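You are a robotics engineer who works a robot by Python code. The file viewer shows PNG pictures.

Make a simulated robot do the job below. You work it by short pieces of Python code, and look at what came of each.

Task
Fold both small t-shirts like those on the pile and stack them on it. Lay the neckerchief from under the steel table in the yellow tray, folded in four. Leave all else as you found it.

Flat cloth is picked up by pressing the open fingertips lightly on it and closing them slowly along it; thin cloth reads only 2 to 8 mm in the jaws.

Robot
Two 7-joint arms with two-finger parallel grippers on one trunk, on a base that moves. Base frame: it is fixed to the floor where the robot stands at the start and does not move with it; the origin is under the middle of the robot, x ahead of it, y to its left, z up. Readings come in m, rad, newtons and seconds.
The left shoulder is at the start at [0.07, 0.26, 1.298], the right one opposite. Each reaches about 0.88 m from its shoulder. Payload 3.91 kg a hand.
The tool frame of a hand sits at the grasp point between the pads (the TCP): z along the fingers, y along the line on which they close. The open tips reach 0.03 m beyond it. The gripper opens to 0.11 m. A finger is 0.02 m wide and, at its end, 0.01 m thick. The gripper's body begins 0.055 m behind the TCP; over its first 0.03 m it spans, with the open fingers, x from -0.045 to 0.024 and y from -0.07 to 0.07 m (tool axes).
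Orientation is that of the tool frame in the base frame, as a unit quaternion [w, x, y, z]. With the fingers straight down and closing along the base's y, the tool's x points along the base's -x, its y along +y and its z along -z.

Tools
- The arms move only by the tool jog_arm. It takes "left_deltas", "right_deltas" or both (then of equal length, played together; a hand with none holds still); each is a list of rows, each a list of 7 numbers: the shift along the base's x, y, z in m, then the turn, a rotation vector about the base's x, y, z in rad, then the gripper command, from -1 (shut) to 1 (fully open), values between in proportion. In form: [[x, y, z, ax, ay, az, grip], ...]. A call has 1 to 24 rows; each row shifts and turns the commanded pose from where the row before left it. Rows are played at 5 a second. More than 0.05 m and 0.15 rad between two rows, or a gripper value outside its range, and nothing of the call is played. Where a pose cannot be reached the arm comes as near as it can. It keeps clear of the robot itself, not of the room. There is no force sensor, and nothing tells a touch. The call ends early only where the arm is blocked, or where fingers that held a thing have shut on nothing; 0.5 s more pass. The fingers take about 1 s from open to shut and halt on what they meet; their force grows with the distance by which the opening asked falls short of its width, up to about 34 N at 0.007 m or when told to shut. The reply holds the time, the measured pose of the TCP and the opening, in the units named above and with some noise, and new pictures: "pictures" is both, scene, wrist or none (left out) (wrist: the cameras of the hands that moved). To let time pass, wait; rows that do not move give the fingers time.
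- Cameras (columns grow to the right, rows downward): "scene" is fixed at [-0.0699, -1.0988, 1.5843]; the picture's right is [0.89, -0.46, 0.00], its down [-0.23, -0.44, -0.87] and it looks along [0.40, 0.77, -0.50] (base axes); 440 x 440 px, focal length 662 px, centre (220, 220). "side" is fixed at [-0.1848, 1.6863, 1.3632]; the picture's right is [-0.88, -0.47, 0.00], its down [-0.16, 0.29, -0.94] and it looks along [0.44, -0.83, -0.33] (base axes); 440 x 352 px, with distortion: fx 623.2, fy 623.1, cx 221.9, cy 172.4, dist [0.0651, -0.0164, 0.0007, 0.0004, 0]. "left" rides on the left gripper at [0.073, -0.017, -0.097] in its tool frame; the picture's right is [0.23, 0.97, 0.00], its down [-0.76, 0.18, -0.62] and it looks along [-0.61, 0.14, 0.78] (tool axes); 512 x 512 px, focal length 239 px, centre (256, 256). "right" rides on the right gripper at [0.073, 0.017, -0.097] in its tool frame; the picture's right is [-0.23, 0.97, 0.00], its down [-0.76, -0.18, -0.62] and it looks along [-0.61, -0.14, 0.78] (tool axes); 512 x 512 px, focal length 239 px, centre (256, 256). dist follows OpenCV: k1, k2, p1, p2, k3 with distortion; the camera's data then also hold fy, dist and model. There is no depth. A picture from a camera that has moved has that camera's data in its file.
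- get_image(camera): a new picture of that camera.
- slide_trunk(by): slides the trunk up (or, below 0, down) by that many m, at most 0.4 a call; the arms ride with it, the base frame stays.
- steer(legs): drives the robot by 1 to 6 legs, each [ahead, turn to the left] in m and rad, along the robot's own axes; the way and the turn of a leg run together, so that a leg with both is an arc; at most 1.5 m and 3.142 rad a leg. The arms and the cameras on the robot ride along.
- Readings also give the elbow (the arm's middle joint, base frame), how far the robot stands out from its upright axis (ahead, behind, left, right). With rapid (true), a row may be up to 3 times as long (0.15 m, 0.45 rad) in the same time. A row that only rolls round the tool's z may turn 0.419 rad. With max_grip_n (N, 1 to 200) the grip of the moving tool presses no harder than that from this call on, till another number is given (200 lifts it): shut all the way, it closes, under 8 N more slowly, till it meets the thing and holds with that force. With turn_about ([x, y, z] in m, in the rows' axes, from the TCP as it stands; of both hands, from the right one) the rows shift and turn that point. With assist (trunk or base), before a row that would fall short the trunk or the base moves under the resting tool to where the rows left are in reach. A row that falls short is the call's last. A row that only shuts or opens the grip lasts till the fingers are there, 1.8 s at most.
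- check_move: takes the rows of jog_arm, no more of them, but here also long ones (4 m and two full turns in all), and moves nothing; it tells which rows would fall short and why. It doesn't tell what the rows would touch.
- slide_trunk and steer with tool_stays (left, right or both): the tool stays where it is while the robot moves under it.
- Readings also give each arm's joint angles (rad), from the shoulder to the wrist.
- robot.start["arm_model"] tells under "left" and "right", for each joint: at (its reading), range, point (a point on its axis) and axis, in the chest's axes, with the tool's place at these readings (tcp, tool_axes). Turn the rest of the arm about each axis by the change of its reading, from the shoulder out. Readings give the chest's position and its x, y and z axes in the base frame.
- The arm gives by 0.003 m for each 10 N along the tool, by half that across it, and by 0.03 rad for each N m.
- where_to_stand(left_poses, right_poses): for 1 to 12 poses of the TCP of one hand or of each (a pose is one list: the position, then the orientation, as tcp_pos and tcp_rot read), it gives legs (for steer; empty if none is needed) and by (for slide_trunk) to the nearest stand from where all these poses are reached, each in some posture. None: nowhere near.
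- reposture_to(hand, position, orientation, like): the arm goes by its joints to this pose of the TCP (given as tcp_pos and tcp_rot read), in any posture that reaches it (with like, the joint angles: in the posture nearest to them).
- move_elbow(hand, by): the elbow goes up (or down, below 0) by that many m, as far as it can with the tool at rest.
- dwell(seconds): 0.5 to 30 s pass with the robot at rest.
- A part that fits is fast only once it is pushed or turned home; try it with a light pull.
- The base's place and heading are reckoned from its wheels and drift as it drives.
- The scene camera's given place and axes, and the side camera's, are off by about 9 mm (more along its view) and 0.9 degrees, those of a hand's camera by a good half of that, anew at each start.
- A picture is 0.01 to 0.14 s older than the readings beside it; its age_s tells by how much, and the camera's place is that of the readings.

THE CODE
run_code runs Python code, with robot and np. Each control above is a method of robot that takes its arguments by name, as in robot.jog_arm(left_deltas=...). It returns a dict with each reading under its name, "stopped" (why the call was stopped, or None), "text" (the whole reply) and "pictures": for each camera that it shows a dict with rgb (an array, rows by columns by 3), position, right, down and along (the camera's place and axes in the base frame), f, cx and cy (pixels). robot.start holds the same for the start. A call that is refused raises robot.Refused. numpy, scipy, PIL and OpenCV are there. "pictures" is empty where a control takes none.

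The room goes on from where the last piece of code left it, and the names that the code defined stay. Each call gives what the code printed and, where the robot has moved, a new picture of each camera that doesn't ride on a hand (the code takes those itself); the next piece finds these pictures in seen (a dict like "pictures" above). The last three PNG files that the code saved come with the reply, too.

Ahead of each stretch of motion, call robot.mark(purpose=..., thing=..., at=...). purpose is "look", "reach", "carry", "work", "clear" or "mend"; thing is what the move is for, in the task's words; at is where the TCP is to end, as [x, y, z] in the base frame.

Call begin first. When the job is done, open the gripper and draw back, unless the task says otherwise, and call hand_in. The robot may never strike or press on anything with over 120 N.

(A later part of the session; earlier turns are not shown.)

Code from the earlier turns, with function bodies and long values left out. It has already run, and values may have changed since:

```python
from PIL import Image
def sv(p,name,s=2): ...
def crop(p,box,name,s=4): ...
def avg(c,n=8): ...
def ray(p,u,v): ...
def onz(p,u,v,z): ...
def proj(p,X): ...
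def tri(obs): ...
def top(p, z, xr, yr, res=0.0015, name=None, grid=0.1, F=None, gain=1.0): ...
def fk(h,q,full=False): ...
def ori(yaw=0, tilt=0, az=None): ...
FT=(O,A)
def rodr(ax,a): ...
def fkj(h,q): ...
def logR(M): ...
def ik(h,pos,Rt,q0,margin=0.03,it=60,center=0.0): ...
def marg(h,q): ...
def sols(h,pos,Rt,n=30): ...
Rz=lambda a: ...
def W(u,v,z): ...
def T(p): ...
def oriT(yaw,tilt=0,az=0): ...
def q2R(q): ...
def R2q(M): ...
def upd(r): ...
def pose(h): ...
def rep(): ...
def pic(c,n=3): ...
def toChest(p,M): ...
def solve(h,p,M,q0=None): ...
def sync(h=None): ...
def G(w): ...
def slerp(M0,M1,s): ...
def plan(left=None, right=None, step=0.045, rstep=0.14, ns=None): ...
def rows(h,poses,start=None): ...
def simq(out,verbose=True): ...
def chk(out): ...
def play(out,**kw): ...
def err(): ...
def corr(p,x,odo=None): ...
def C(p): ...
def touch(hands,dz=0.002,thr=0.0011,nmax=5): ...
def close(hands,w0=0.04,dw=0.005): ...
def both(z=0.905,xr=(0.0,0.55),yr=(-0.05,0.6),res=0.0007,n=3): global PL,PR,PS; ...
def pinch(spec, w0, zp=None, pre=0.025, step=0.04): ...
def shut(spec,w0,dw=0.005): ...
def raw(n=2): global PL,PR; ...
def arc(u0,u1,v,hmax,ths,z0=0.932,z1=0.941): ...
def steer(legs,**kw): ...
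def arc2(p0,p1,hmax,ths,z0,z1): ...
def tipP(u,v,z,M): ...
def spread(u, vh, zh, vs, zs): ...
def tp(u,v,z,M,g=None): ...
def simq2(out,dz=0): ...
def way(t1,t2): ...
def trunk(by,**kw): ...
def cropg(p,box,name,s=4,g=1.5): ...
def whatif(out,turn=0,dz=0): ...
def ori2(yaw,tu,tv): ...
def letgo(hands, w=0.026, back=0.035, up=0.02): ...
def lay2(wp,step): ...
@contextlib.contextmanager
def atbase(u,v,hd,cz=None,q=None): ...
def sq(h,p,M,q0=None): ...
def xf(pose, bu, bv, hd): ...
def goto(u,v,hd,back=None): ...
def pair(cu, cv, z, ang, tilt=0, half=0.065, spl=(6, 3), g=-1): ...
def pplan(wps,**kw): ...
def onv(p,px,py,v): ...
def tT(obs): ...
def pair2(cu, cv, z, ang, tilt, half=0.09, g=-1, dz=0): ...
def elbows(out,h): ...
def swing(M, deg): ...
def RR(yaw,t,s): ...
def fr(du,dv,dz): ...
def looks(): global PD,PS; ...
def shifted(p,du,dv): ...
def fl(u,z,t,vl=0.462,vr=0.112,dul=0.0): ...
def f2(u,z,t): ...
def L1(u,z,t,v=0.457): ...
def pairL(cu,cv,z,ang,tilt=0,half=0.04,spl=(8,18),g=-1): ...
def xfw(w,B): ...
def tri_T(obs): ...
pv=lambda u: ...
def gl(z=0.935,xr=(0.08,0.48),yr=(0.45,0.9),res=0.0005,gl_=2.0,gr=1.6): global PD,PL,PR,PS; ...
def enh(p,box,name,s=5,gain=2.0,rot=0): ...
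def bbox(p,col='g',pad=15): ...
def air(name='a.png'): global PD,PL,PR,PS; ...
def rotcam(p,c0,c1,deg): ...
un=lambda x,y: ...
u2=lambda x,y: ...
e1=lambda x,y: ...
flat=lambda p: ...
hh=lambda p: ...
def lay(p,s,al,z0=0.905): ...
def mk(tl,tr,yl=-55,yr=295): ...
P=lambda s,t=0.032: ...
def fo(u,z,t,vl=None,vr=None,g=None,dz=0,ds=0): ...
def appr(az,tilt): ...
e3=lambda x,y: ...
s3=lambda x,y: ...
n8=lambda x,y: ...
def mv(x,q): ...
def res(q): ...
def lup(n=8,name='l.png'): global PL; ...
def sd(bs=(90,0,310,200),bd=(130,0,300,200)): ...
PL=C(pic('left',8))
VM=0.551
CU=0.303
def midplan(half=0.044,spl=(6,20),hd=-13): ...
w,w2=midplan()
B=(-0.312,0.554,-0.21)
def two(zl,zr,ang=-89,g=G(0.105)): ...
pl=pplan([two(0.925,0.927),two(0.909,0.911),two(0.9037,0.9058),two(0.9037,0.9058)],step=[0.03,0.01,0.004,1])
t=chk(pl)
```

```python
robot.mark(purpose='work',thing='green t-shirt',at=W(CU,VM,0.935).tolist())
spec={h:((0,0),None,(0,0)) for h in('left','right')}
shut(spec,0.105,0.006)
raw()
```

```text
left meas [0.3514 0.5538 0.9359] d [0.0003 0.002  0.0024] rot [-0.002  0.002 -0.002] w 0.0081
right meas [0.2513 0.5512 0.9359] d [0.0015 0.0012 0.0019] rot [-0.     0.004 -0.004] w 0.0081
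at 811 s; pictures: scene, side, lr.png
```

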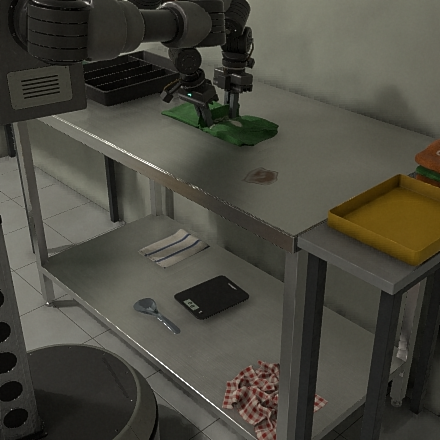

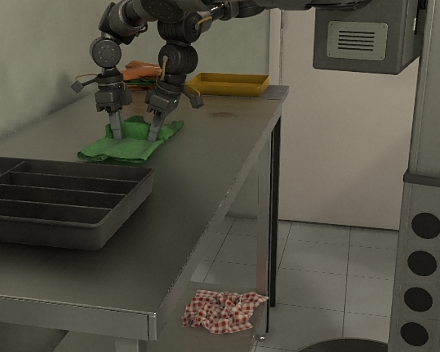

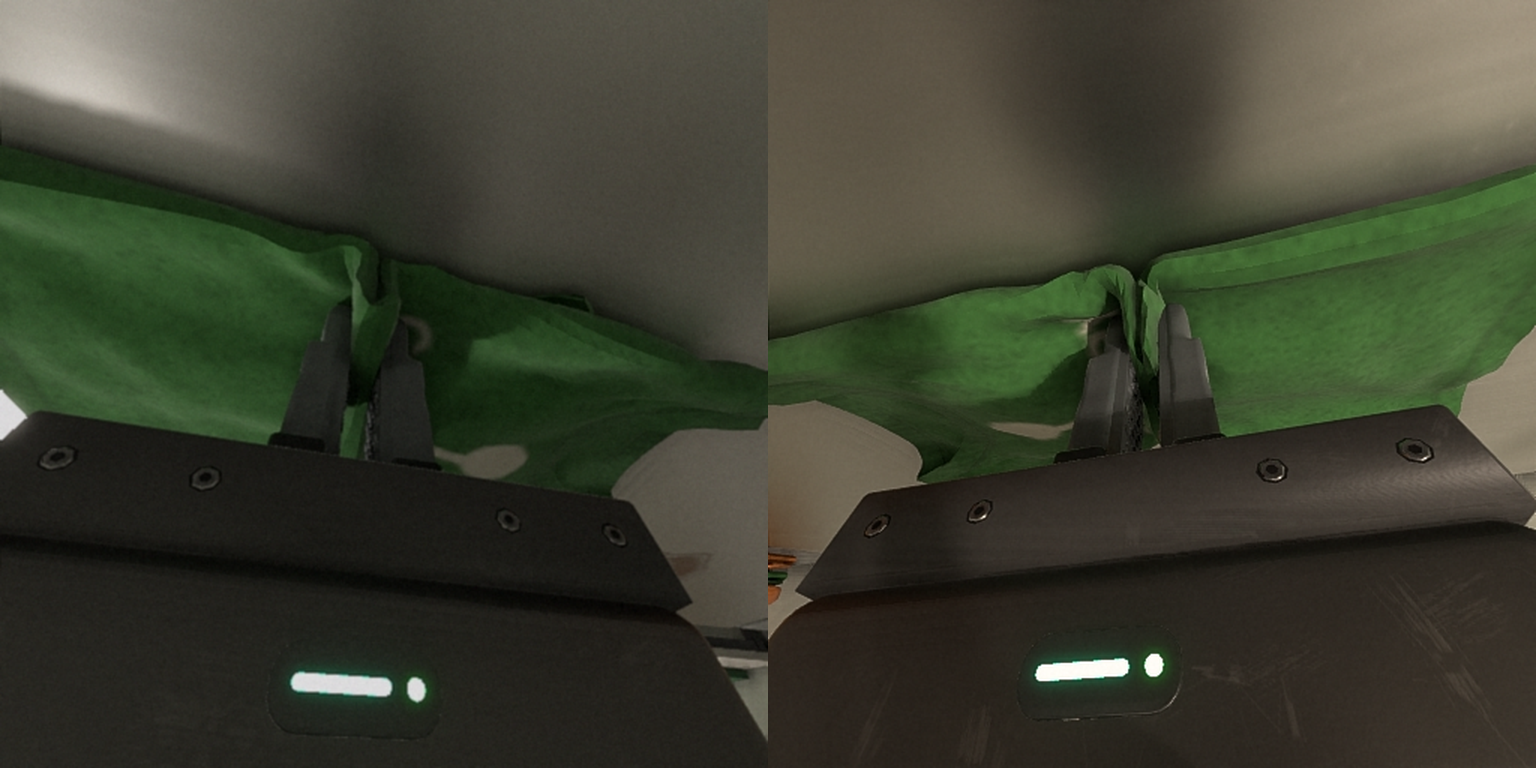

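```python
robot.mark(purpose='carry',thing='green t-shirt',at=W(0.28,VM-0.12,1.22).tolist())
half=0.044
w2=[pairL(CU,VM,0.99,-89,0,half,(6,20)),pairL(CU,VM-0.015,1.075,-82,0,half,(6,20)),pairL(CU,VM-0.05,1.125,-55,5,half,(9,17)),pairL(0.28,VM-0.12,1.20,-12.7,20,0.045,(13,13))]
pl=pplan(w2,step=[0.02,0.025,0.03,0.03],rstep=0.1)
t=chk(pl)
if 'every' in t: play(pl); err()
looks()
```

```text
check: every row is in reach
left meas [0.2815 0.4841 1.2274] d [-0.0001  0.0004 -0.0001] rot [-0.004  0.003  0.002] w 0.0076
right meas [0.2591 0.3839 1.2259] d [ 0.0002  0.0012 -0.0016] rot [-0.001  0.001 -0.001] w 0.0078
at 817 s; pictures: scene, side, s.png, d.png, lr.png
```

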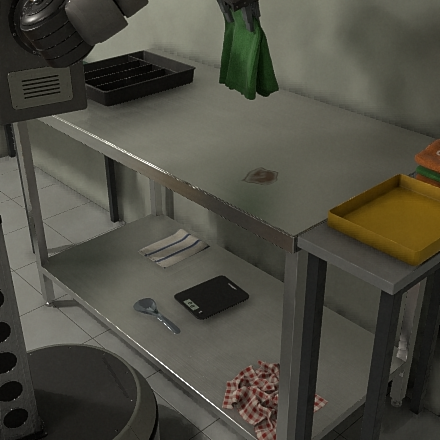

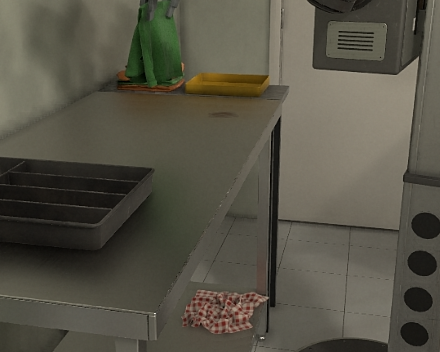

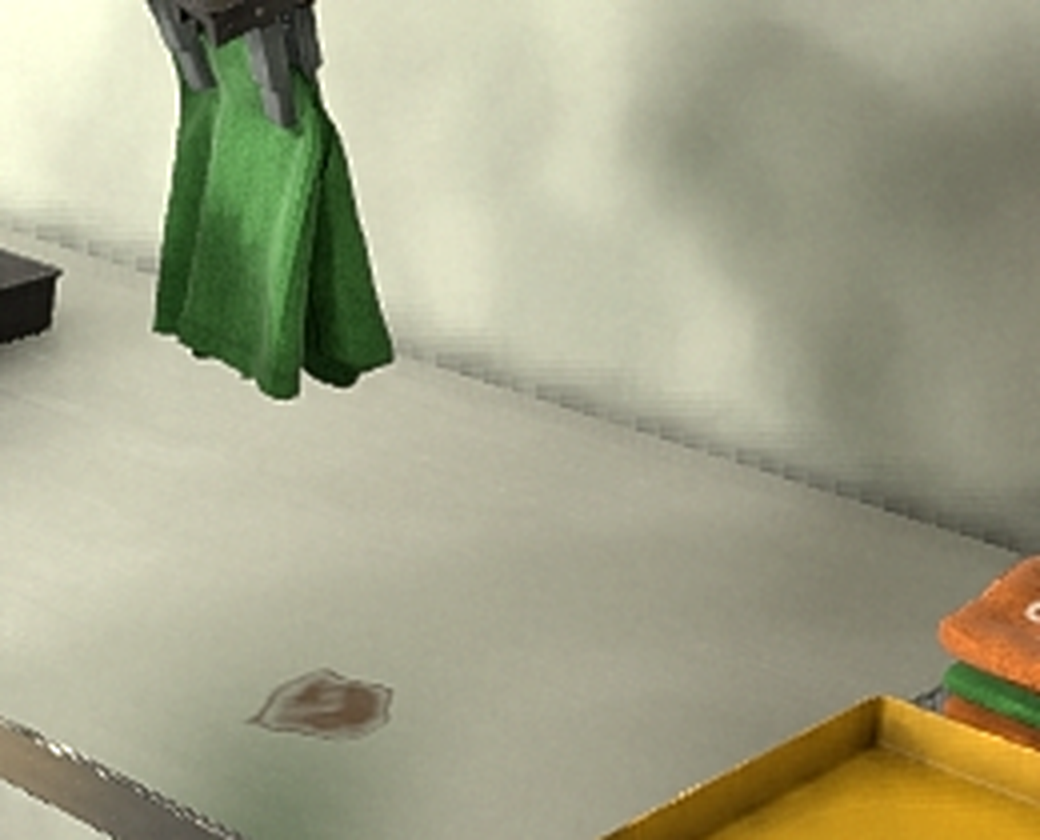

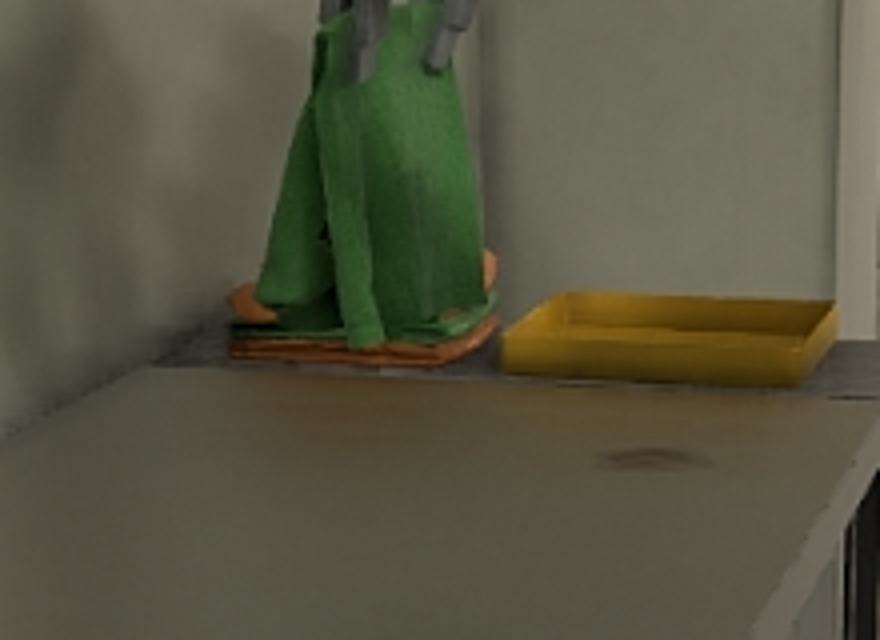

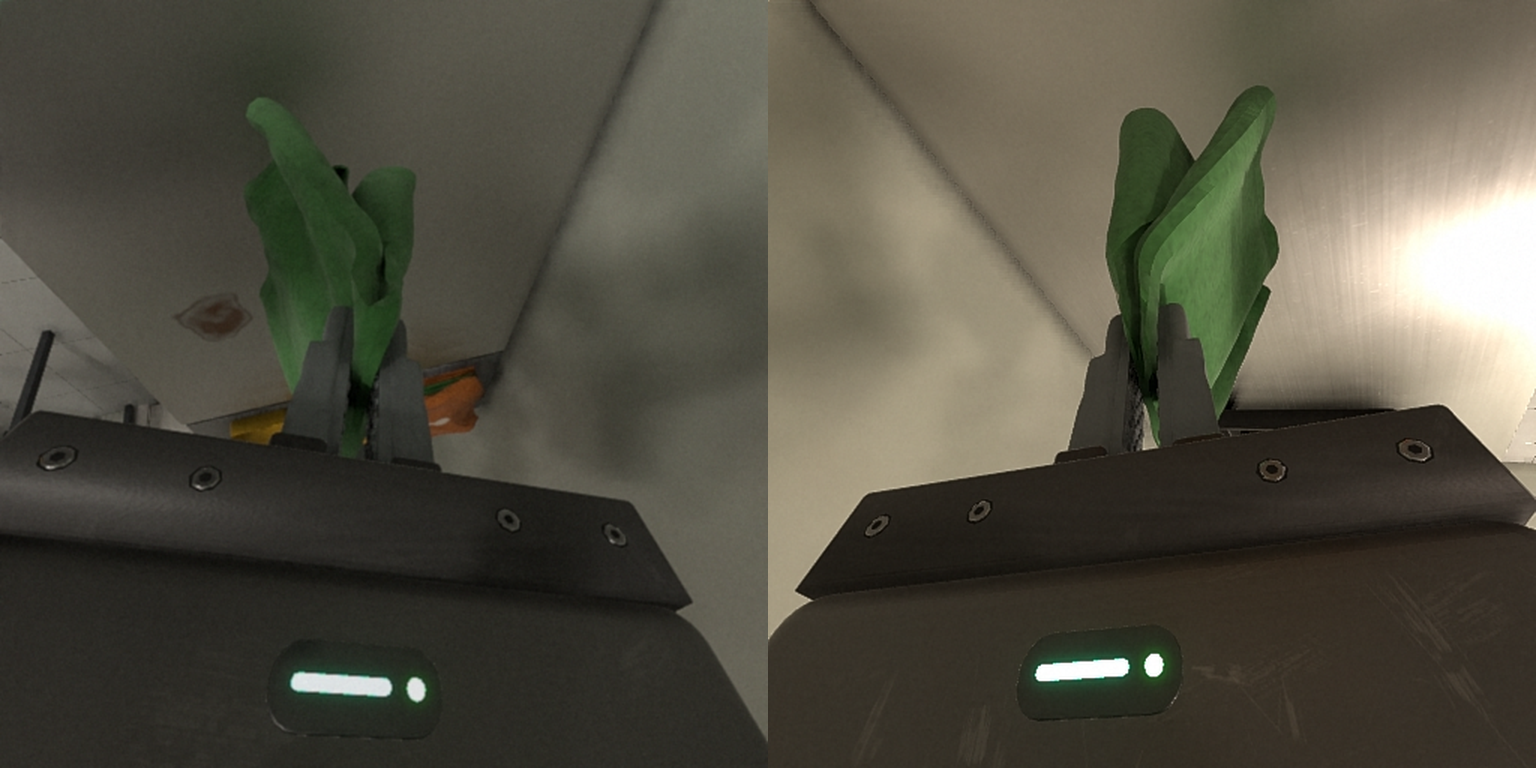

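```python
PS=C(pic('scene',6));PD=C(pic('side',6))
enh(PS,(200,0,300,120),'s.png',8); enh(PD,(110,0,210,110),'d.png',8)
raw(4)
enh(PL,(130,40,330,280),'l.png',4)
print(goto(-0.30,0.03,-0.11))
```

```text
[[0, -1.326140275839391], [0.5268783225806796, 0], [0, 1.4371402758393907]]
at 821 s; pictures: d.png, lr.png, l.png
```

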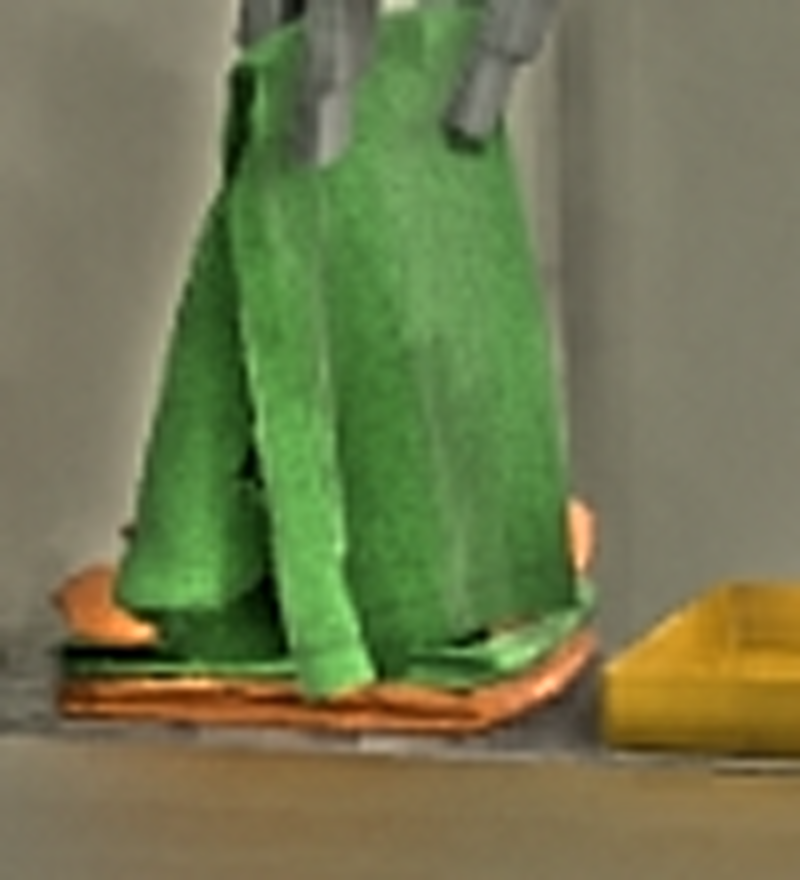

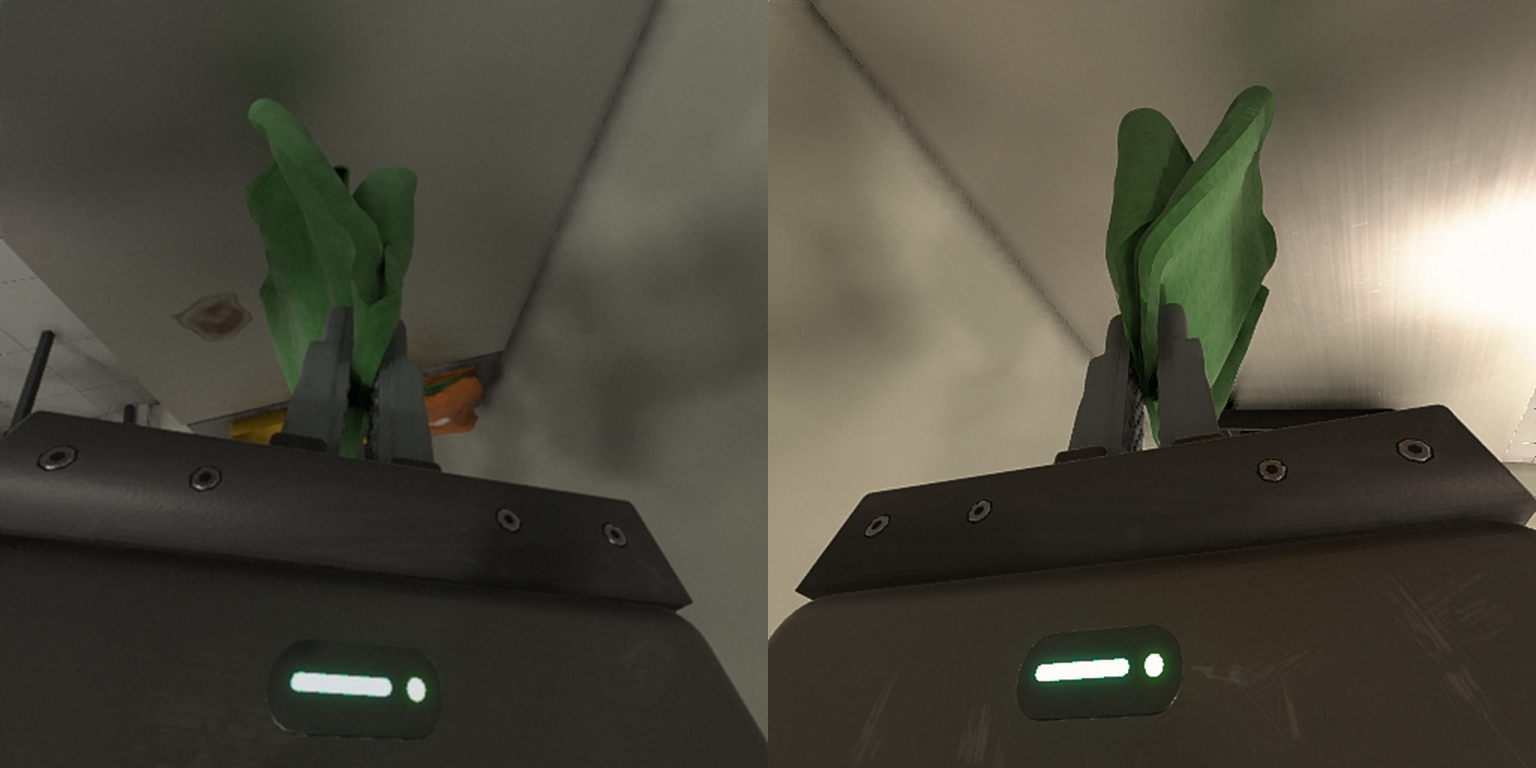

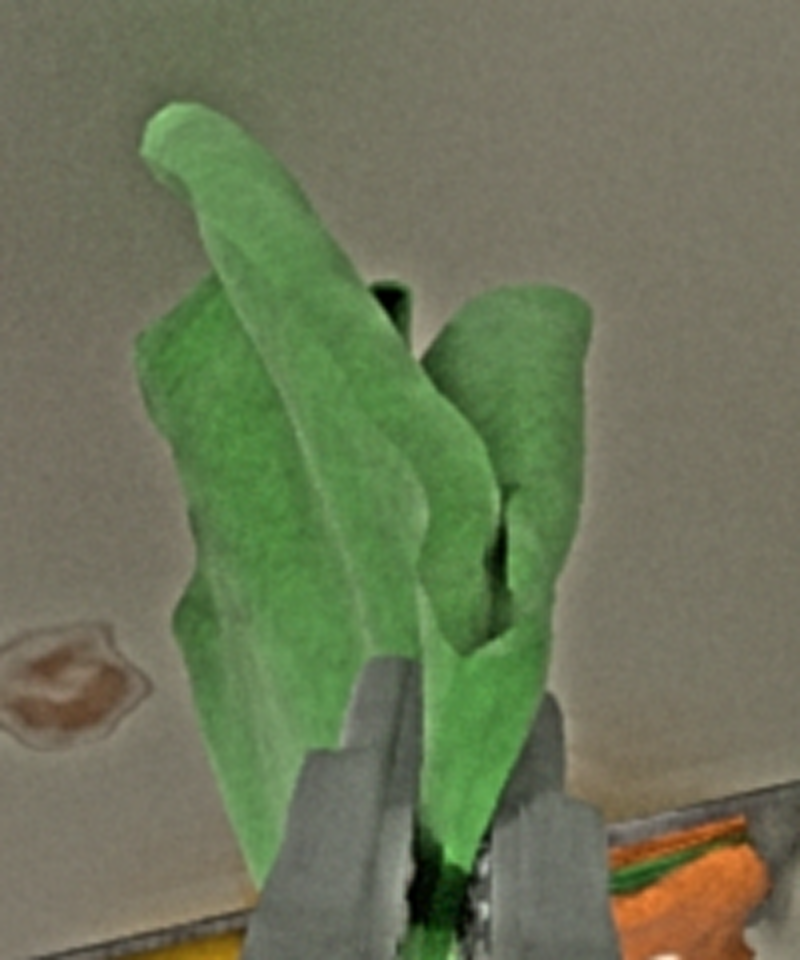

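```python
robot.mark(purpose='carry',thing='green t-shirt',at=W(0.30,-0.04,1.22).tolist())
steer(goto(-0.30,0.03,-0.11))
both(0.965,(0.25,0.7),(-0.3,0.1),0.0006)
raw()
```

```text
STOPPED: stopped in leg 2: the robot was blocked (the scanner: something stands in the base's way); the commanded pose is now the measured one
t 831.5 base T [-0.286  0.073] hd -1.503 chest z 1.3117
left [-0.1879 -0.5182  1.2277] w 0.0076 q [ 2.01  0.28 -1.73  1.63 -1.21  0.14  1.37] elb [ 0.08 -0.31  1.47]
right [-0.2905 -0.5256  1.2264] w 0.0076 q [ 2.1   0.22 -1.88  1.63 -1.06  0.19  1.44] elb [-0.57 -0.35  1.49]
at 832 s; pictures: scene, side, r.png, s.png, lr.png
```

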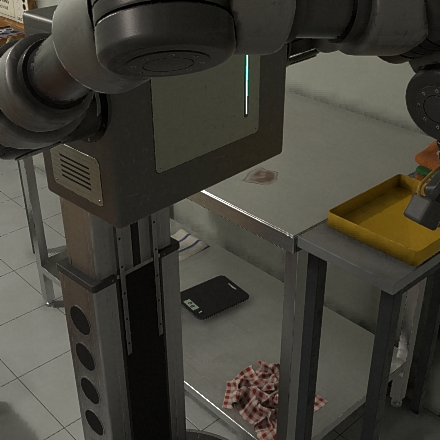

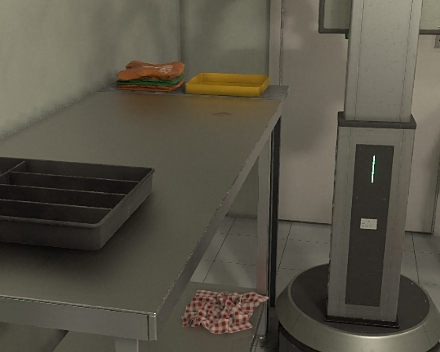

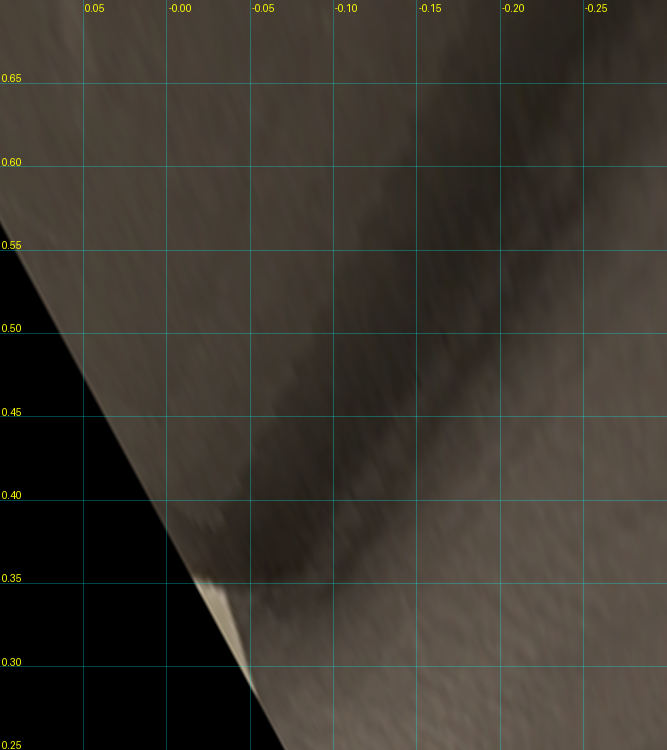

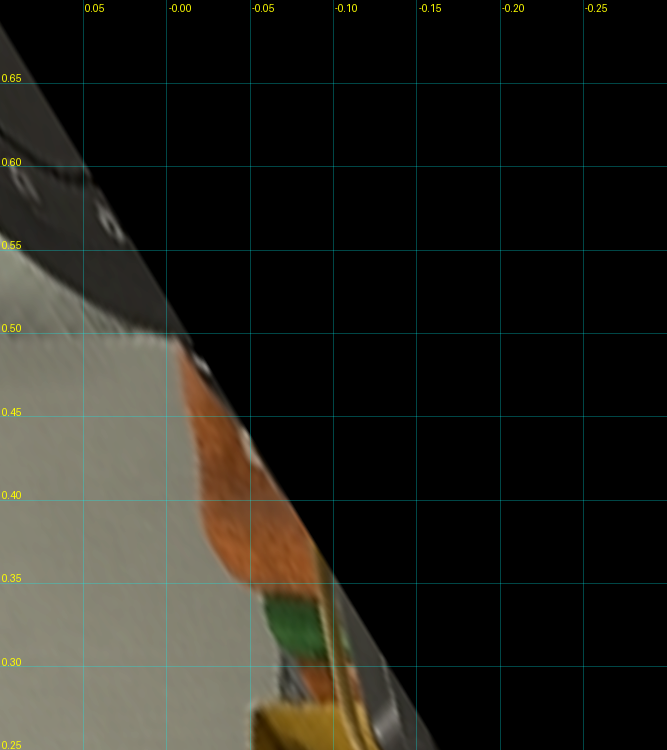

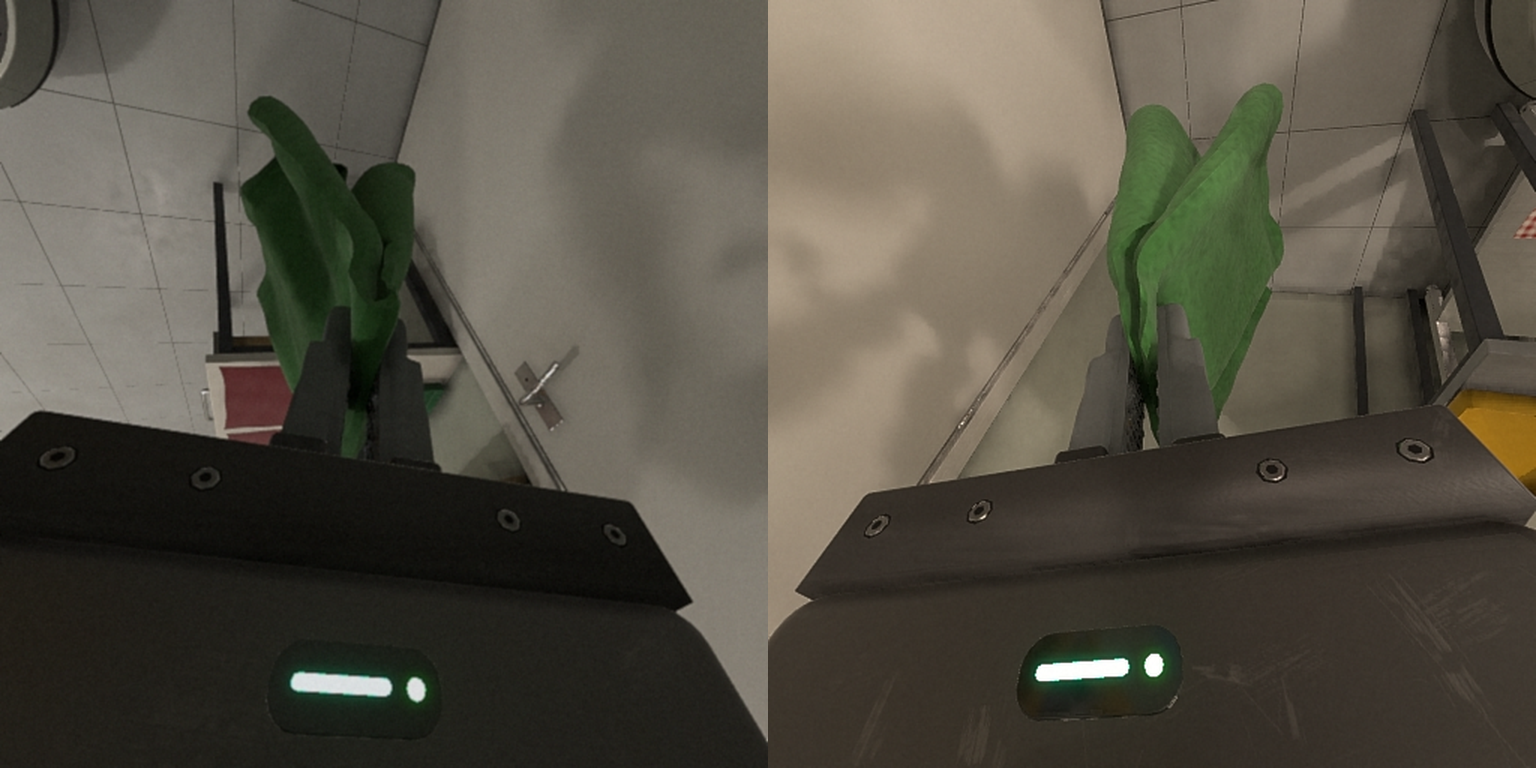

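```python
rep()
DZ=0.031
def layw(dz=DZ,du=0.0,dv=0.0):
    L=[(0.583,1.137,68),(0.581,1.103,68),(0.556,1.09,66),(0.512,1.06,62),(0.475,1.027,57),(0.44,0.99,53),(0.424,0.957,50)]
    return [pair(0.42,-0.06,1.165+dz,3,42,0.045,(13,13))]+[pair(u+du,pv(u)+dv,z+dz,3,t,0.045,(13,13)) for u,z,t in L]
wl=layw()
for hd in(-0.05,-0.11,-0.17,-0.22):
    B=(-0.286,0.073,hd); print(hd)
    pl=pplan(xfw(wl,B)); simq(pl); chk(pl)
```

```text
t 831.5 base T [-0.286  0.073] hd -1.503 chest z 1.3117
left [-0.1879 -0.5182  1.2277] w 0.0076 q [ 2.01  0.28 -1.73  1.63 -1.21  0.14  1.37] elb [ 0.08 -0.31  1.47]
right [-0.2905 -0.5256  1.2264] w 0.0076 q [ 2.1   0.22 -1.88  1.63 -1.06  0.19  1.44] elb [-0.57 -0.35  1.49]
-0.05
left 17 rows; max err 0.0000 min margin 0.19 bad [] q end [ 1.09 -0.04 -1.26  1.19 -0.51 -1.1   0.24]
right 17 rows; max err 0.0000 min margin 0.44 bad [] q end [ 1.07  0.63 -1.21  1.56 -0.61 -0.6   0.14]
check: every row is in reach
-0.11
left 17 rows; max err 0.0000 min margin 0.32 bad [] q end [ 1.09  0.04 -1.25  1.27 -0.58 -1.13  0.34]
right 17 rows; max err 0.0000 min margin 0.45 bad [] q end [ 1.09  0.54 -1.21  1.49 -0.62 -0.58  0.1 ]
check: every row is in reach
-0.17
left 17 rows; max err 0.0000 min margin 0.38 bad [] q end [ 1.09  0.12 -1.24  1.34 -0.65 -1.17  0.42]
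right 17 rows; max err 0.0000 min margin 0.45 bad [] q end [ 1.11  0.45 -1.23  1.41 -0.61 -0.56  0.06]
check: every row is in reach
-0.22
left 17 rows; max err 0.0000 min margin 0.37 bad [] q end [ 1.08  0.18 -1.21  1.4  -0.71 -1.2   0.49]
right 17 rows; max err 0.0000 min margin 0.45 bad [] q end [ 1.13  0.38 -1.24  1.35 -0.61 -0.53  0.03]
check: every row is in reach
at 832 s; pictures: scene, side
```

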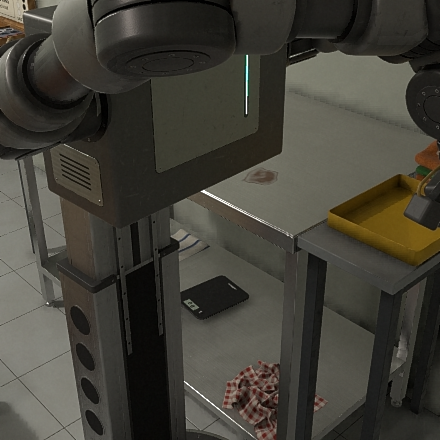

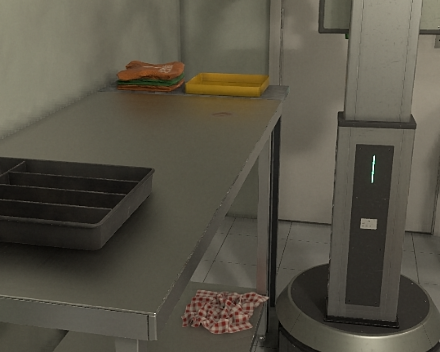

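```python
robot.mark(purpose='carry',thing='green t-shirt',at=W(0.31,-0.03,1.22).tolist())
steer([[0,1.335]])
both(0.962,(0.25,0.7),(-0.3,0.1),0.0006)
raw()
```

```text
t 844.6 base T [-0.283  0.072] hd -0.191 chest z 1.3117
left [0.3089 0.017  1.2276] w 0.0076 q [ 2.01  0.28 -1.72  1.63 -1.21  0.14  1.37] elb [0.18 0.32 1.47]
right [ 0.2901 -0.084   1.2265] w 0.0076 q [ 2.1   0.22 -1.88  1.63 -1.06  0.19  1.44] elb [ 0.05 -0.31  1.49]
at 845 s; pictures: scene, side, r.png, s.png, lr.png
```

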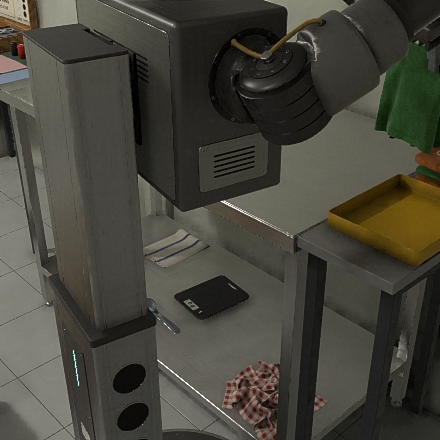

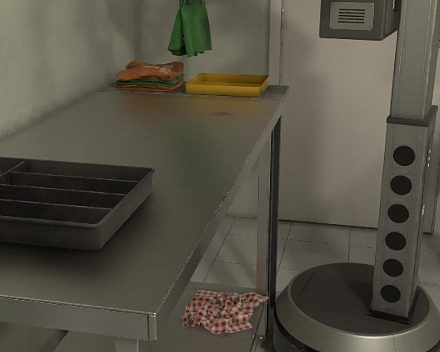

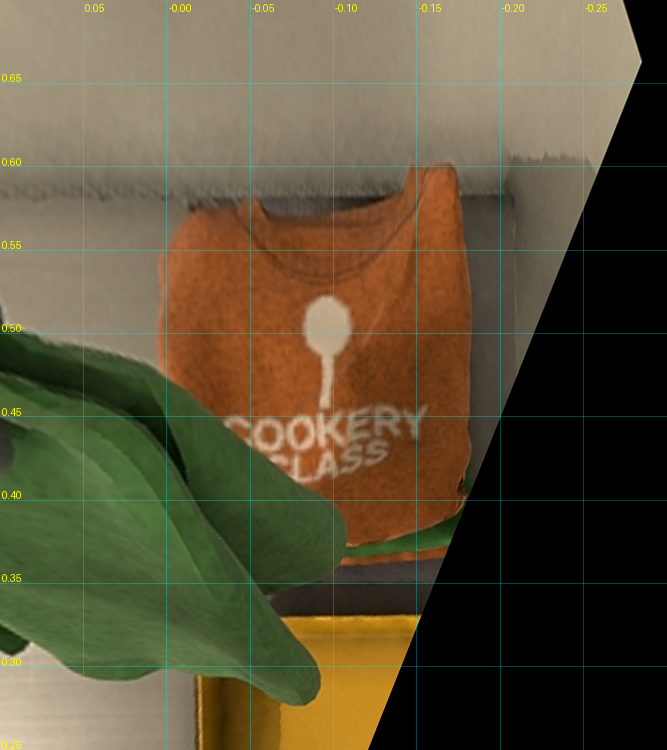

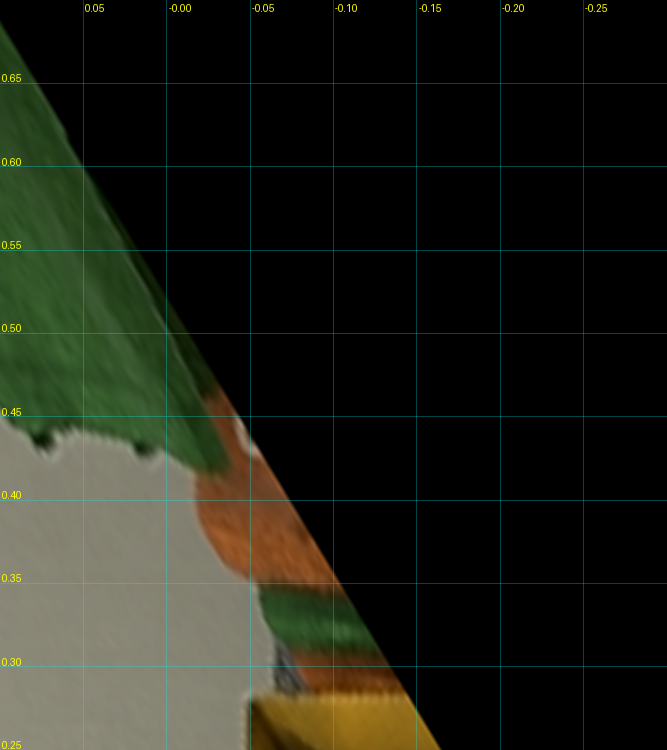

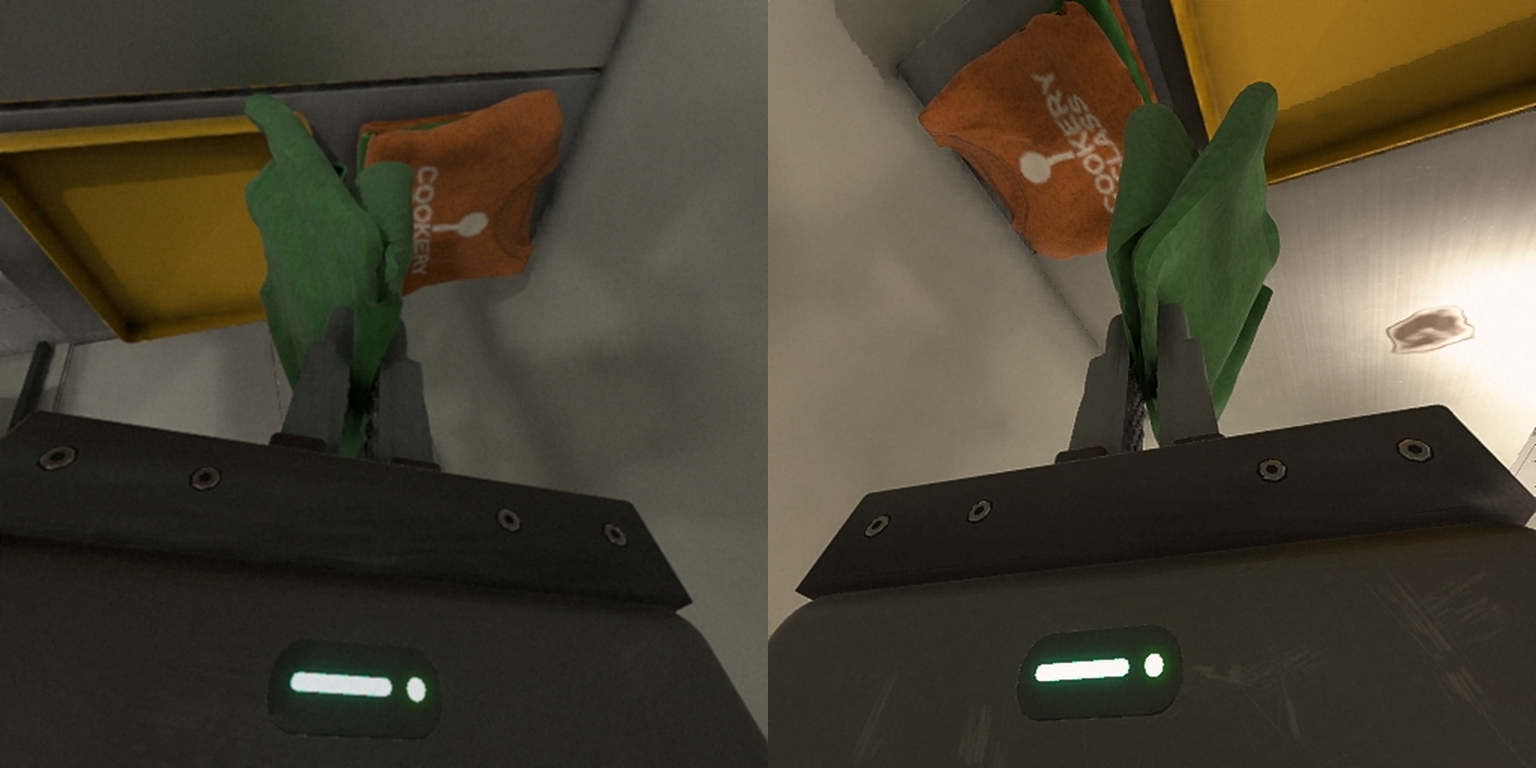

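```python
rep()
PL=C(pic('left',4));PR=C(pic('right',4))
ims=[top(P,z,(0.3,0.68),(-0.26,0.06),res=0.0006,F=FT,grid=0.05,gain=1.4) for z in(0.905,0.965) for P in(PL,PR)]
wd,hh=ims[0].size
im=Image.new('RGB',(wd*2,hh*2))
for i,x in enumerate(ims): im.paste(x,((i%2)*wd,(i//2)*hh))
im.save('q.png')
```

```text
t 844.6 base T [-0.283  0.072] hd -0.191 chest z 1.3117
left [0.3089 0.017  1.2276] w 0.0076 q [ 2.01  0.28 -1.72  1.63 -1.21  0.14  1.37] elb [0.18 0.32 1.47]
right [ 0.2901 -0.084   1.2265] w 0.0076 q [ 2.1   0.22 -1.88  1.63 -1.06  0.19  1.44] elb [ 0.05 -0.31  1.49]
at 845 s; pictures: q.png
```

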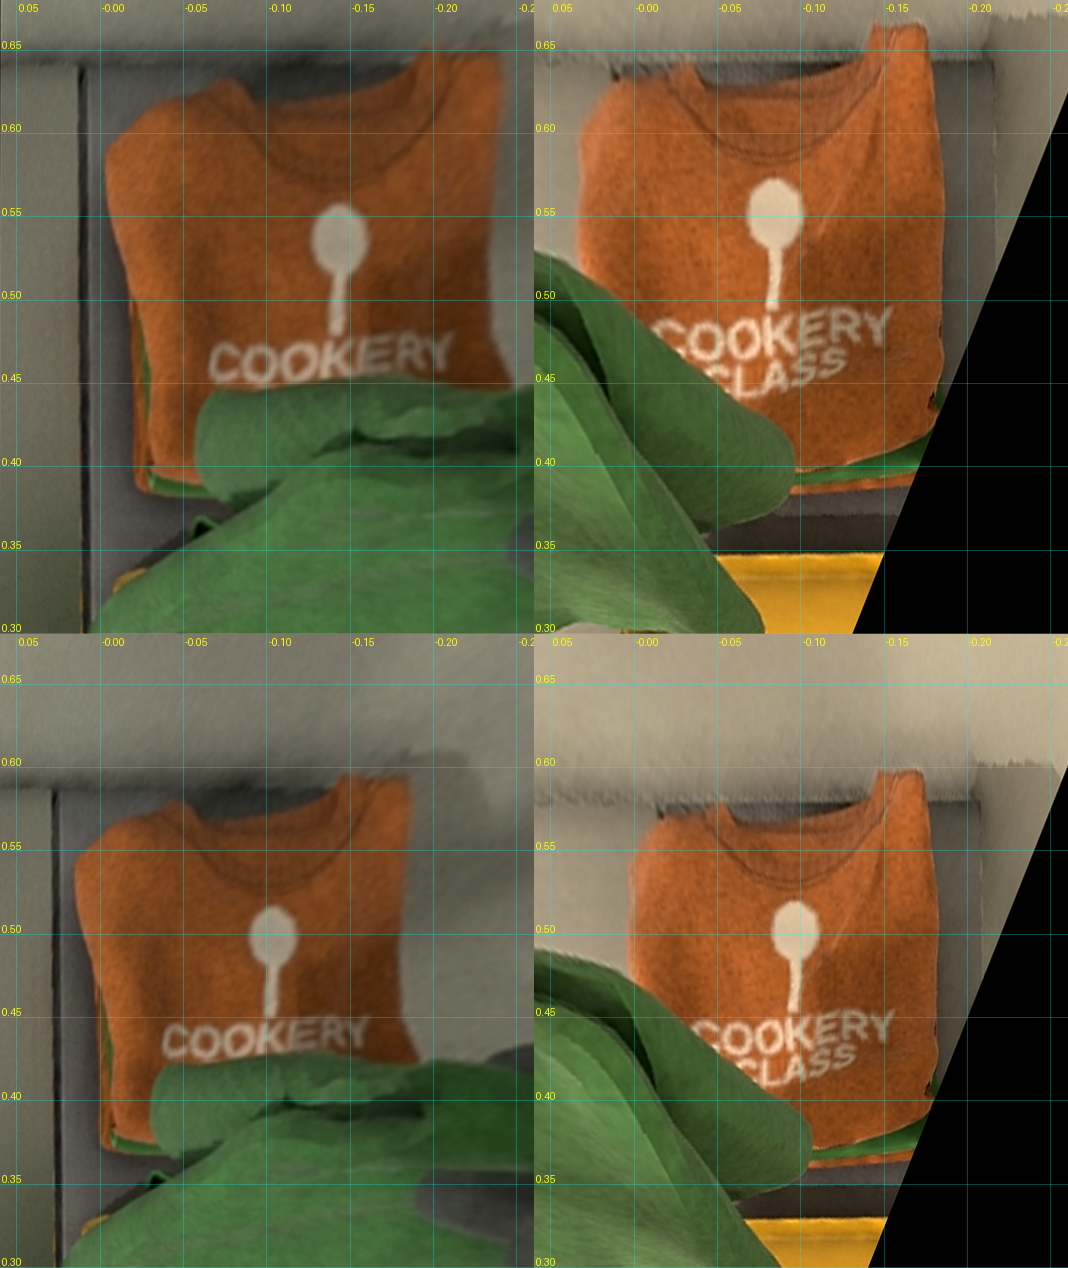

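```python
robot.mark(purpose='carry',thing='green t-shirt',at=W(0.40,-0.10,1.0).tolist())
wl=layw()
pl=pplan(wl[:2],step=[0.03,0.025],rstep=0.1)
t=chk(pl)
if 'every' in t: play(pl); err()
PD=C(pic('side',6)); enh(PD,(95,0,215,110),'d.png',8)
raw()
```

```text
check: every row is in reach
left meas [ 0.5532 -0.041   1.1786] d [-0.0001 -0.0003 -0.0004] rot [-0.004  0.003  0.004] w 0.0076
right meas [ 0.5587 -0.1442  1.1785] d [ 0.0001 -0.0002 -0.0005] rot [-0.002  0.002  0.001] w 0.0076
at 849 s; pictures: scene, side, d.png, lr.png
```

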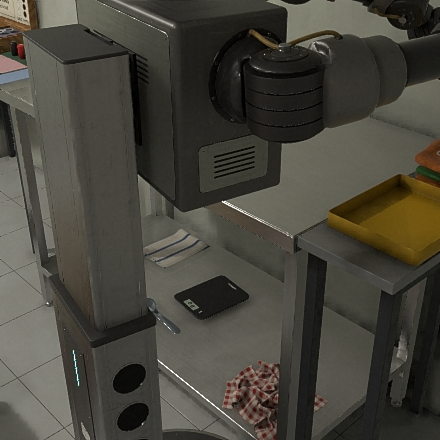

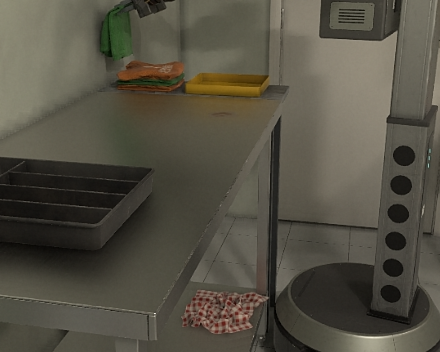

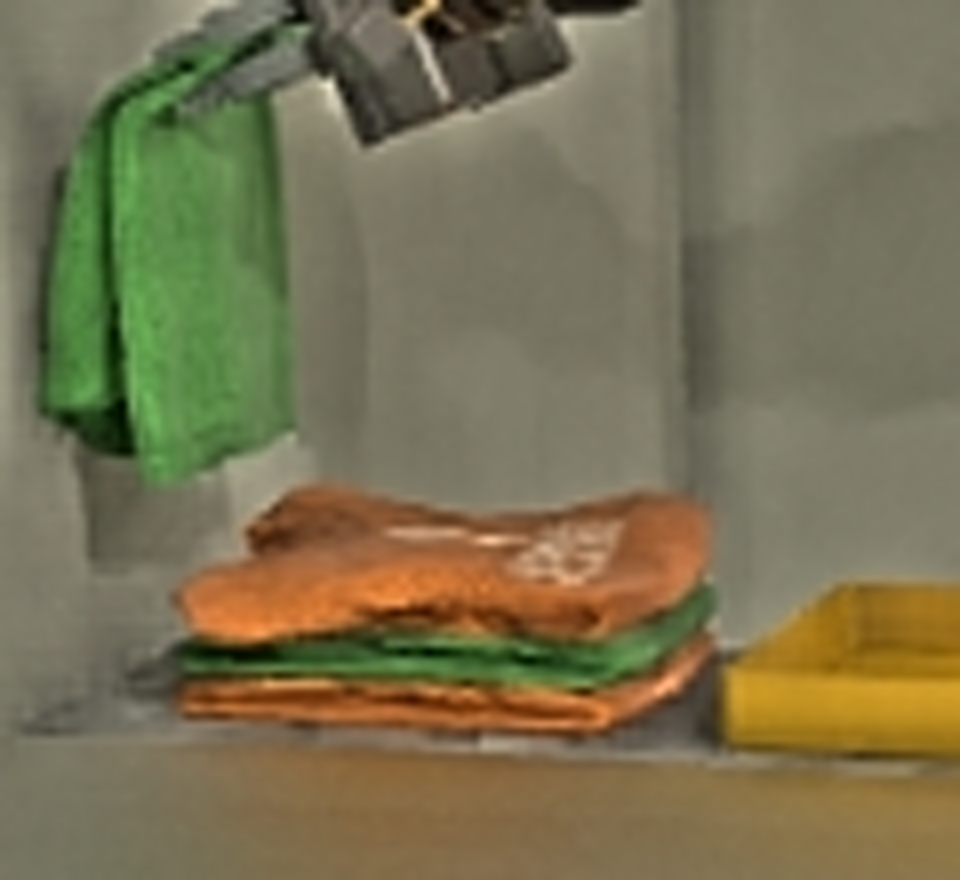

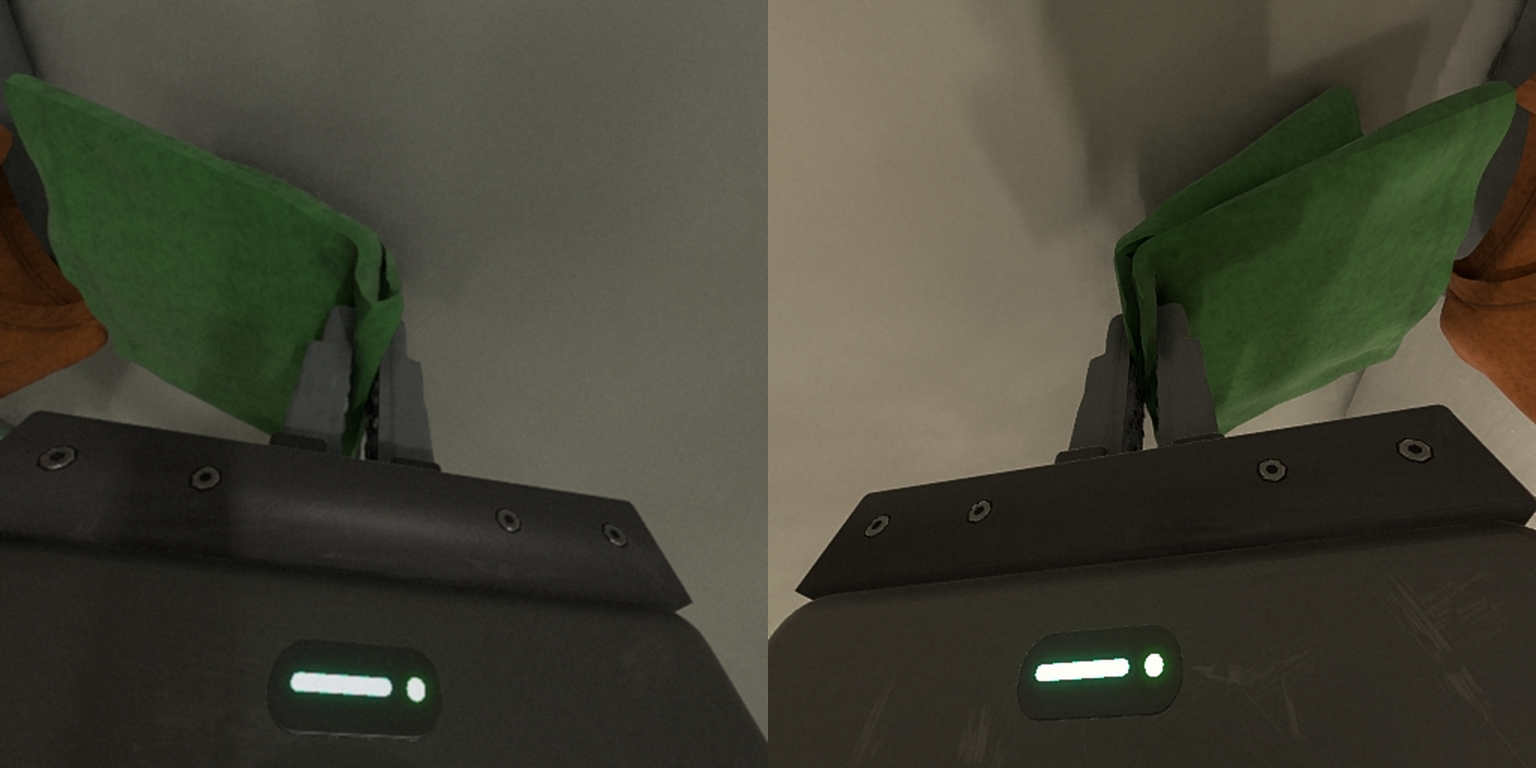

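```python
print(tT([(PL,10/1.5,82/1.5),(PR,624/1.5,356/1.5)]))
print(tT([(PL,108/1.5,345/1.5),(PR,742/1.5,90/1.5)]))
print('hem L via side',tT([(PL,10/1.5,82/1.5),(PD,95+165/8,480/8)]))
print('hem R via side',tT([(PR,742/1.5,90/1.5),(PD,95+292/8,432/8)]))
print('orange far right',tT([(PL,106/1.5,335/1.5),(PD,95+300/8,490/8)]))
```

```text
(array([ 0.577, -0.012,  1.004]), [0.0007, 0.0007])
(array([ 0.585, -0.162,  0.991]), [0.0054, 0.0054])
hem L via side (array([ 0.578, -0.011,  1.005]), [0.001, 0.001])
hem R via side (array([ 0.583, -0.166,  1.003]), [0.002, 0.002])
orange far right (array([ 0.583, -0.166,  0.977]), [0.0048, 0.0048])
at 849 s; pictures: none, as the robot has not moved
```

```python
robot.mark(purpose='carry',thing='green t-shirt',at=W(0.40,-0.10,1.005).tolist())
L=[(0.583,1.134,68),(0.556,1.12,66),(0.512,1.09,62),(0.475,1.057,57),(0.44,1.02,53),(0.424,0.988,50)]
wl2=[pair(u,pv(u)-0.002,z,3,t,0.045,(13,13)) for u,z,t in L]
pl=pplan(wl2,step=0.016,rstep=0.08)
t=chk(pl)
if 'every' in t: play(pl); err()
PD=C(pic('side',6)); enh(PD,(95,0,215,110),'d.png',8)
raw()
```

```text
check: every row is in reach
left meas [ 0.3986 -0.0507  1.0068] d [-0.0004 -0.0003  0.    ] rot [0.002 0.    0.   ] w 0.0076
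right meas [ 0.4041 -0.1531  1.0068] d [-0.0002  0.0006  0.    ] rot [-0.003 -0.004  0.001] w 0.0076
at 853 s; pictures: scene, side, d.png, lr.png
```

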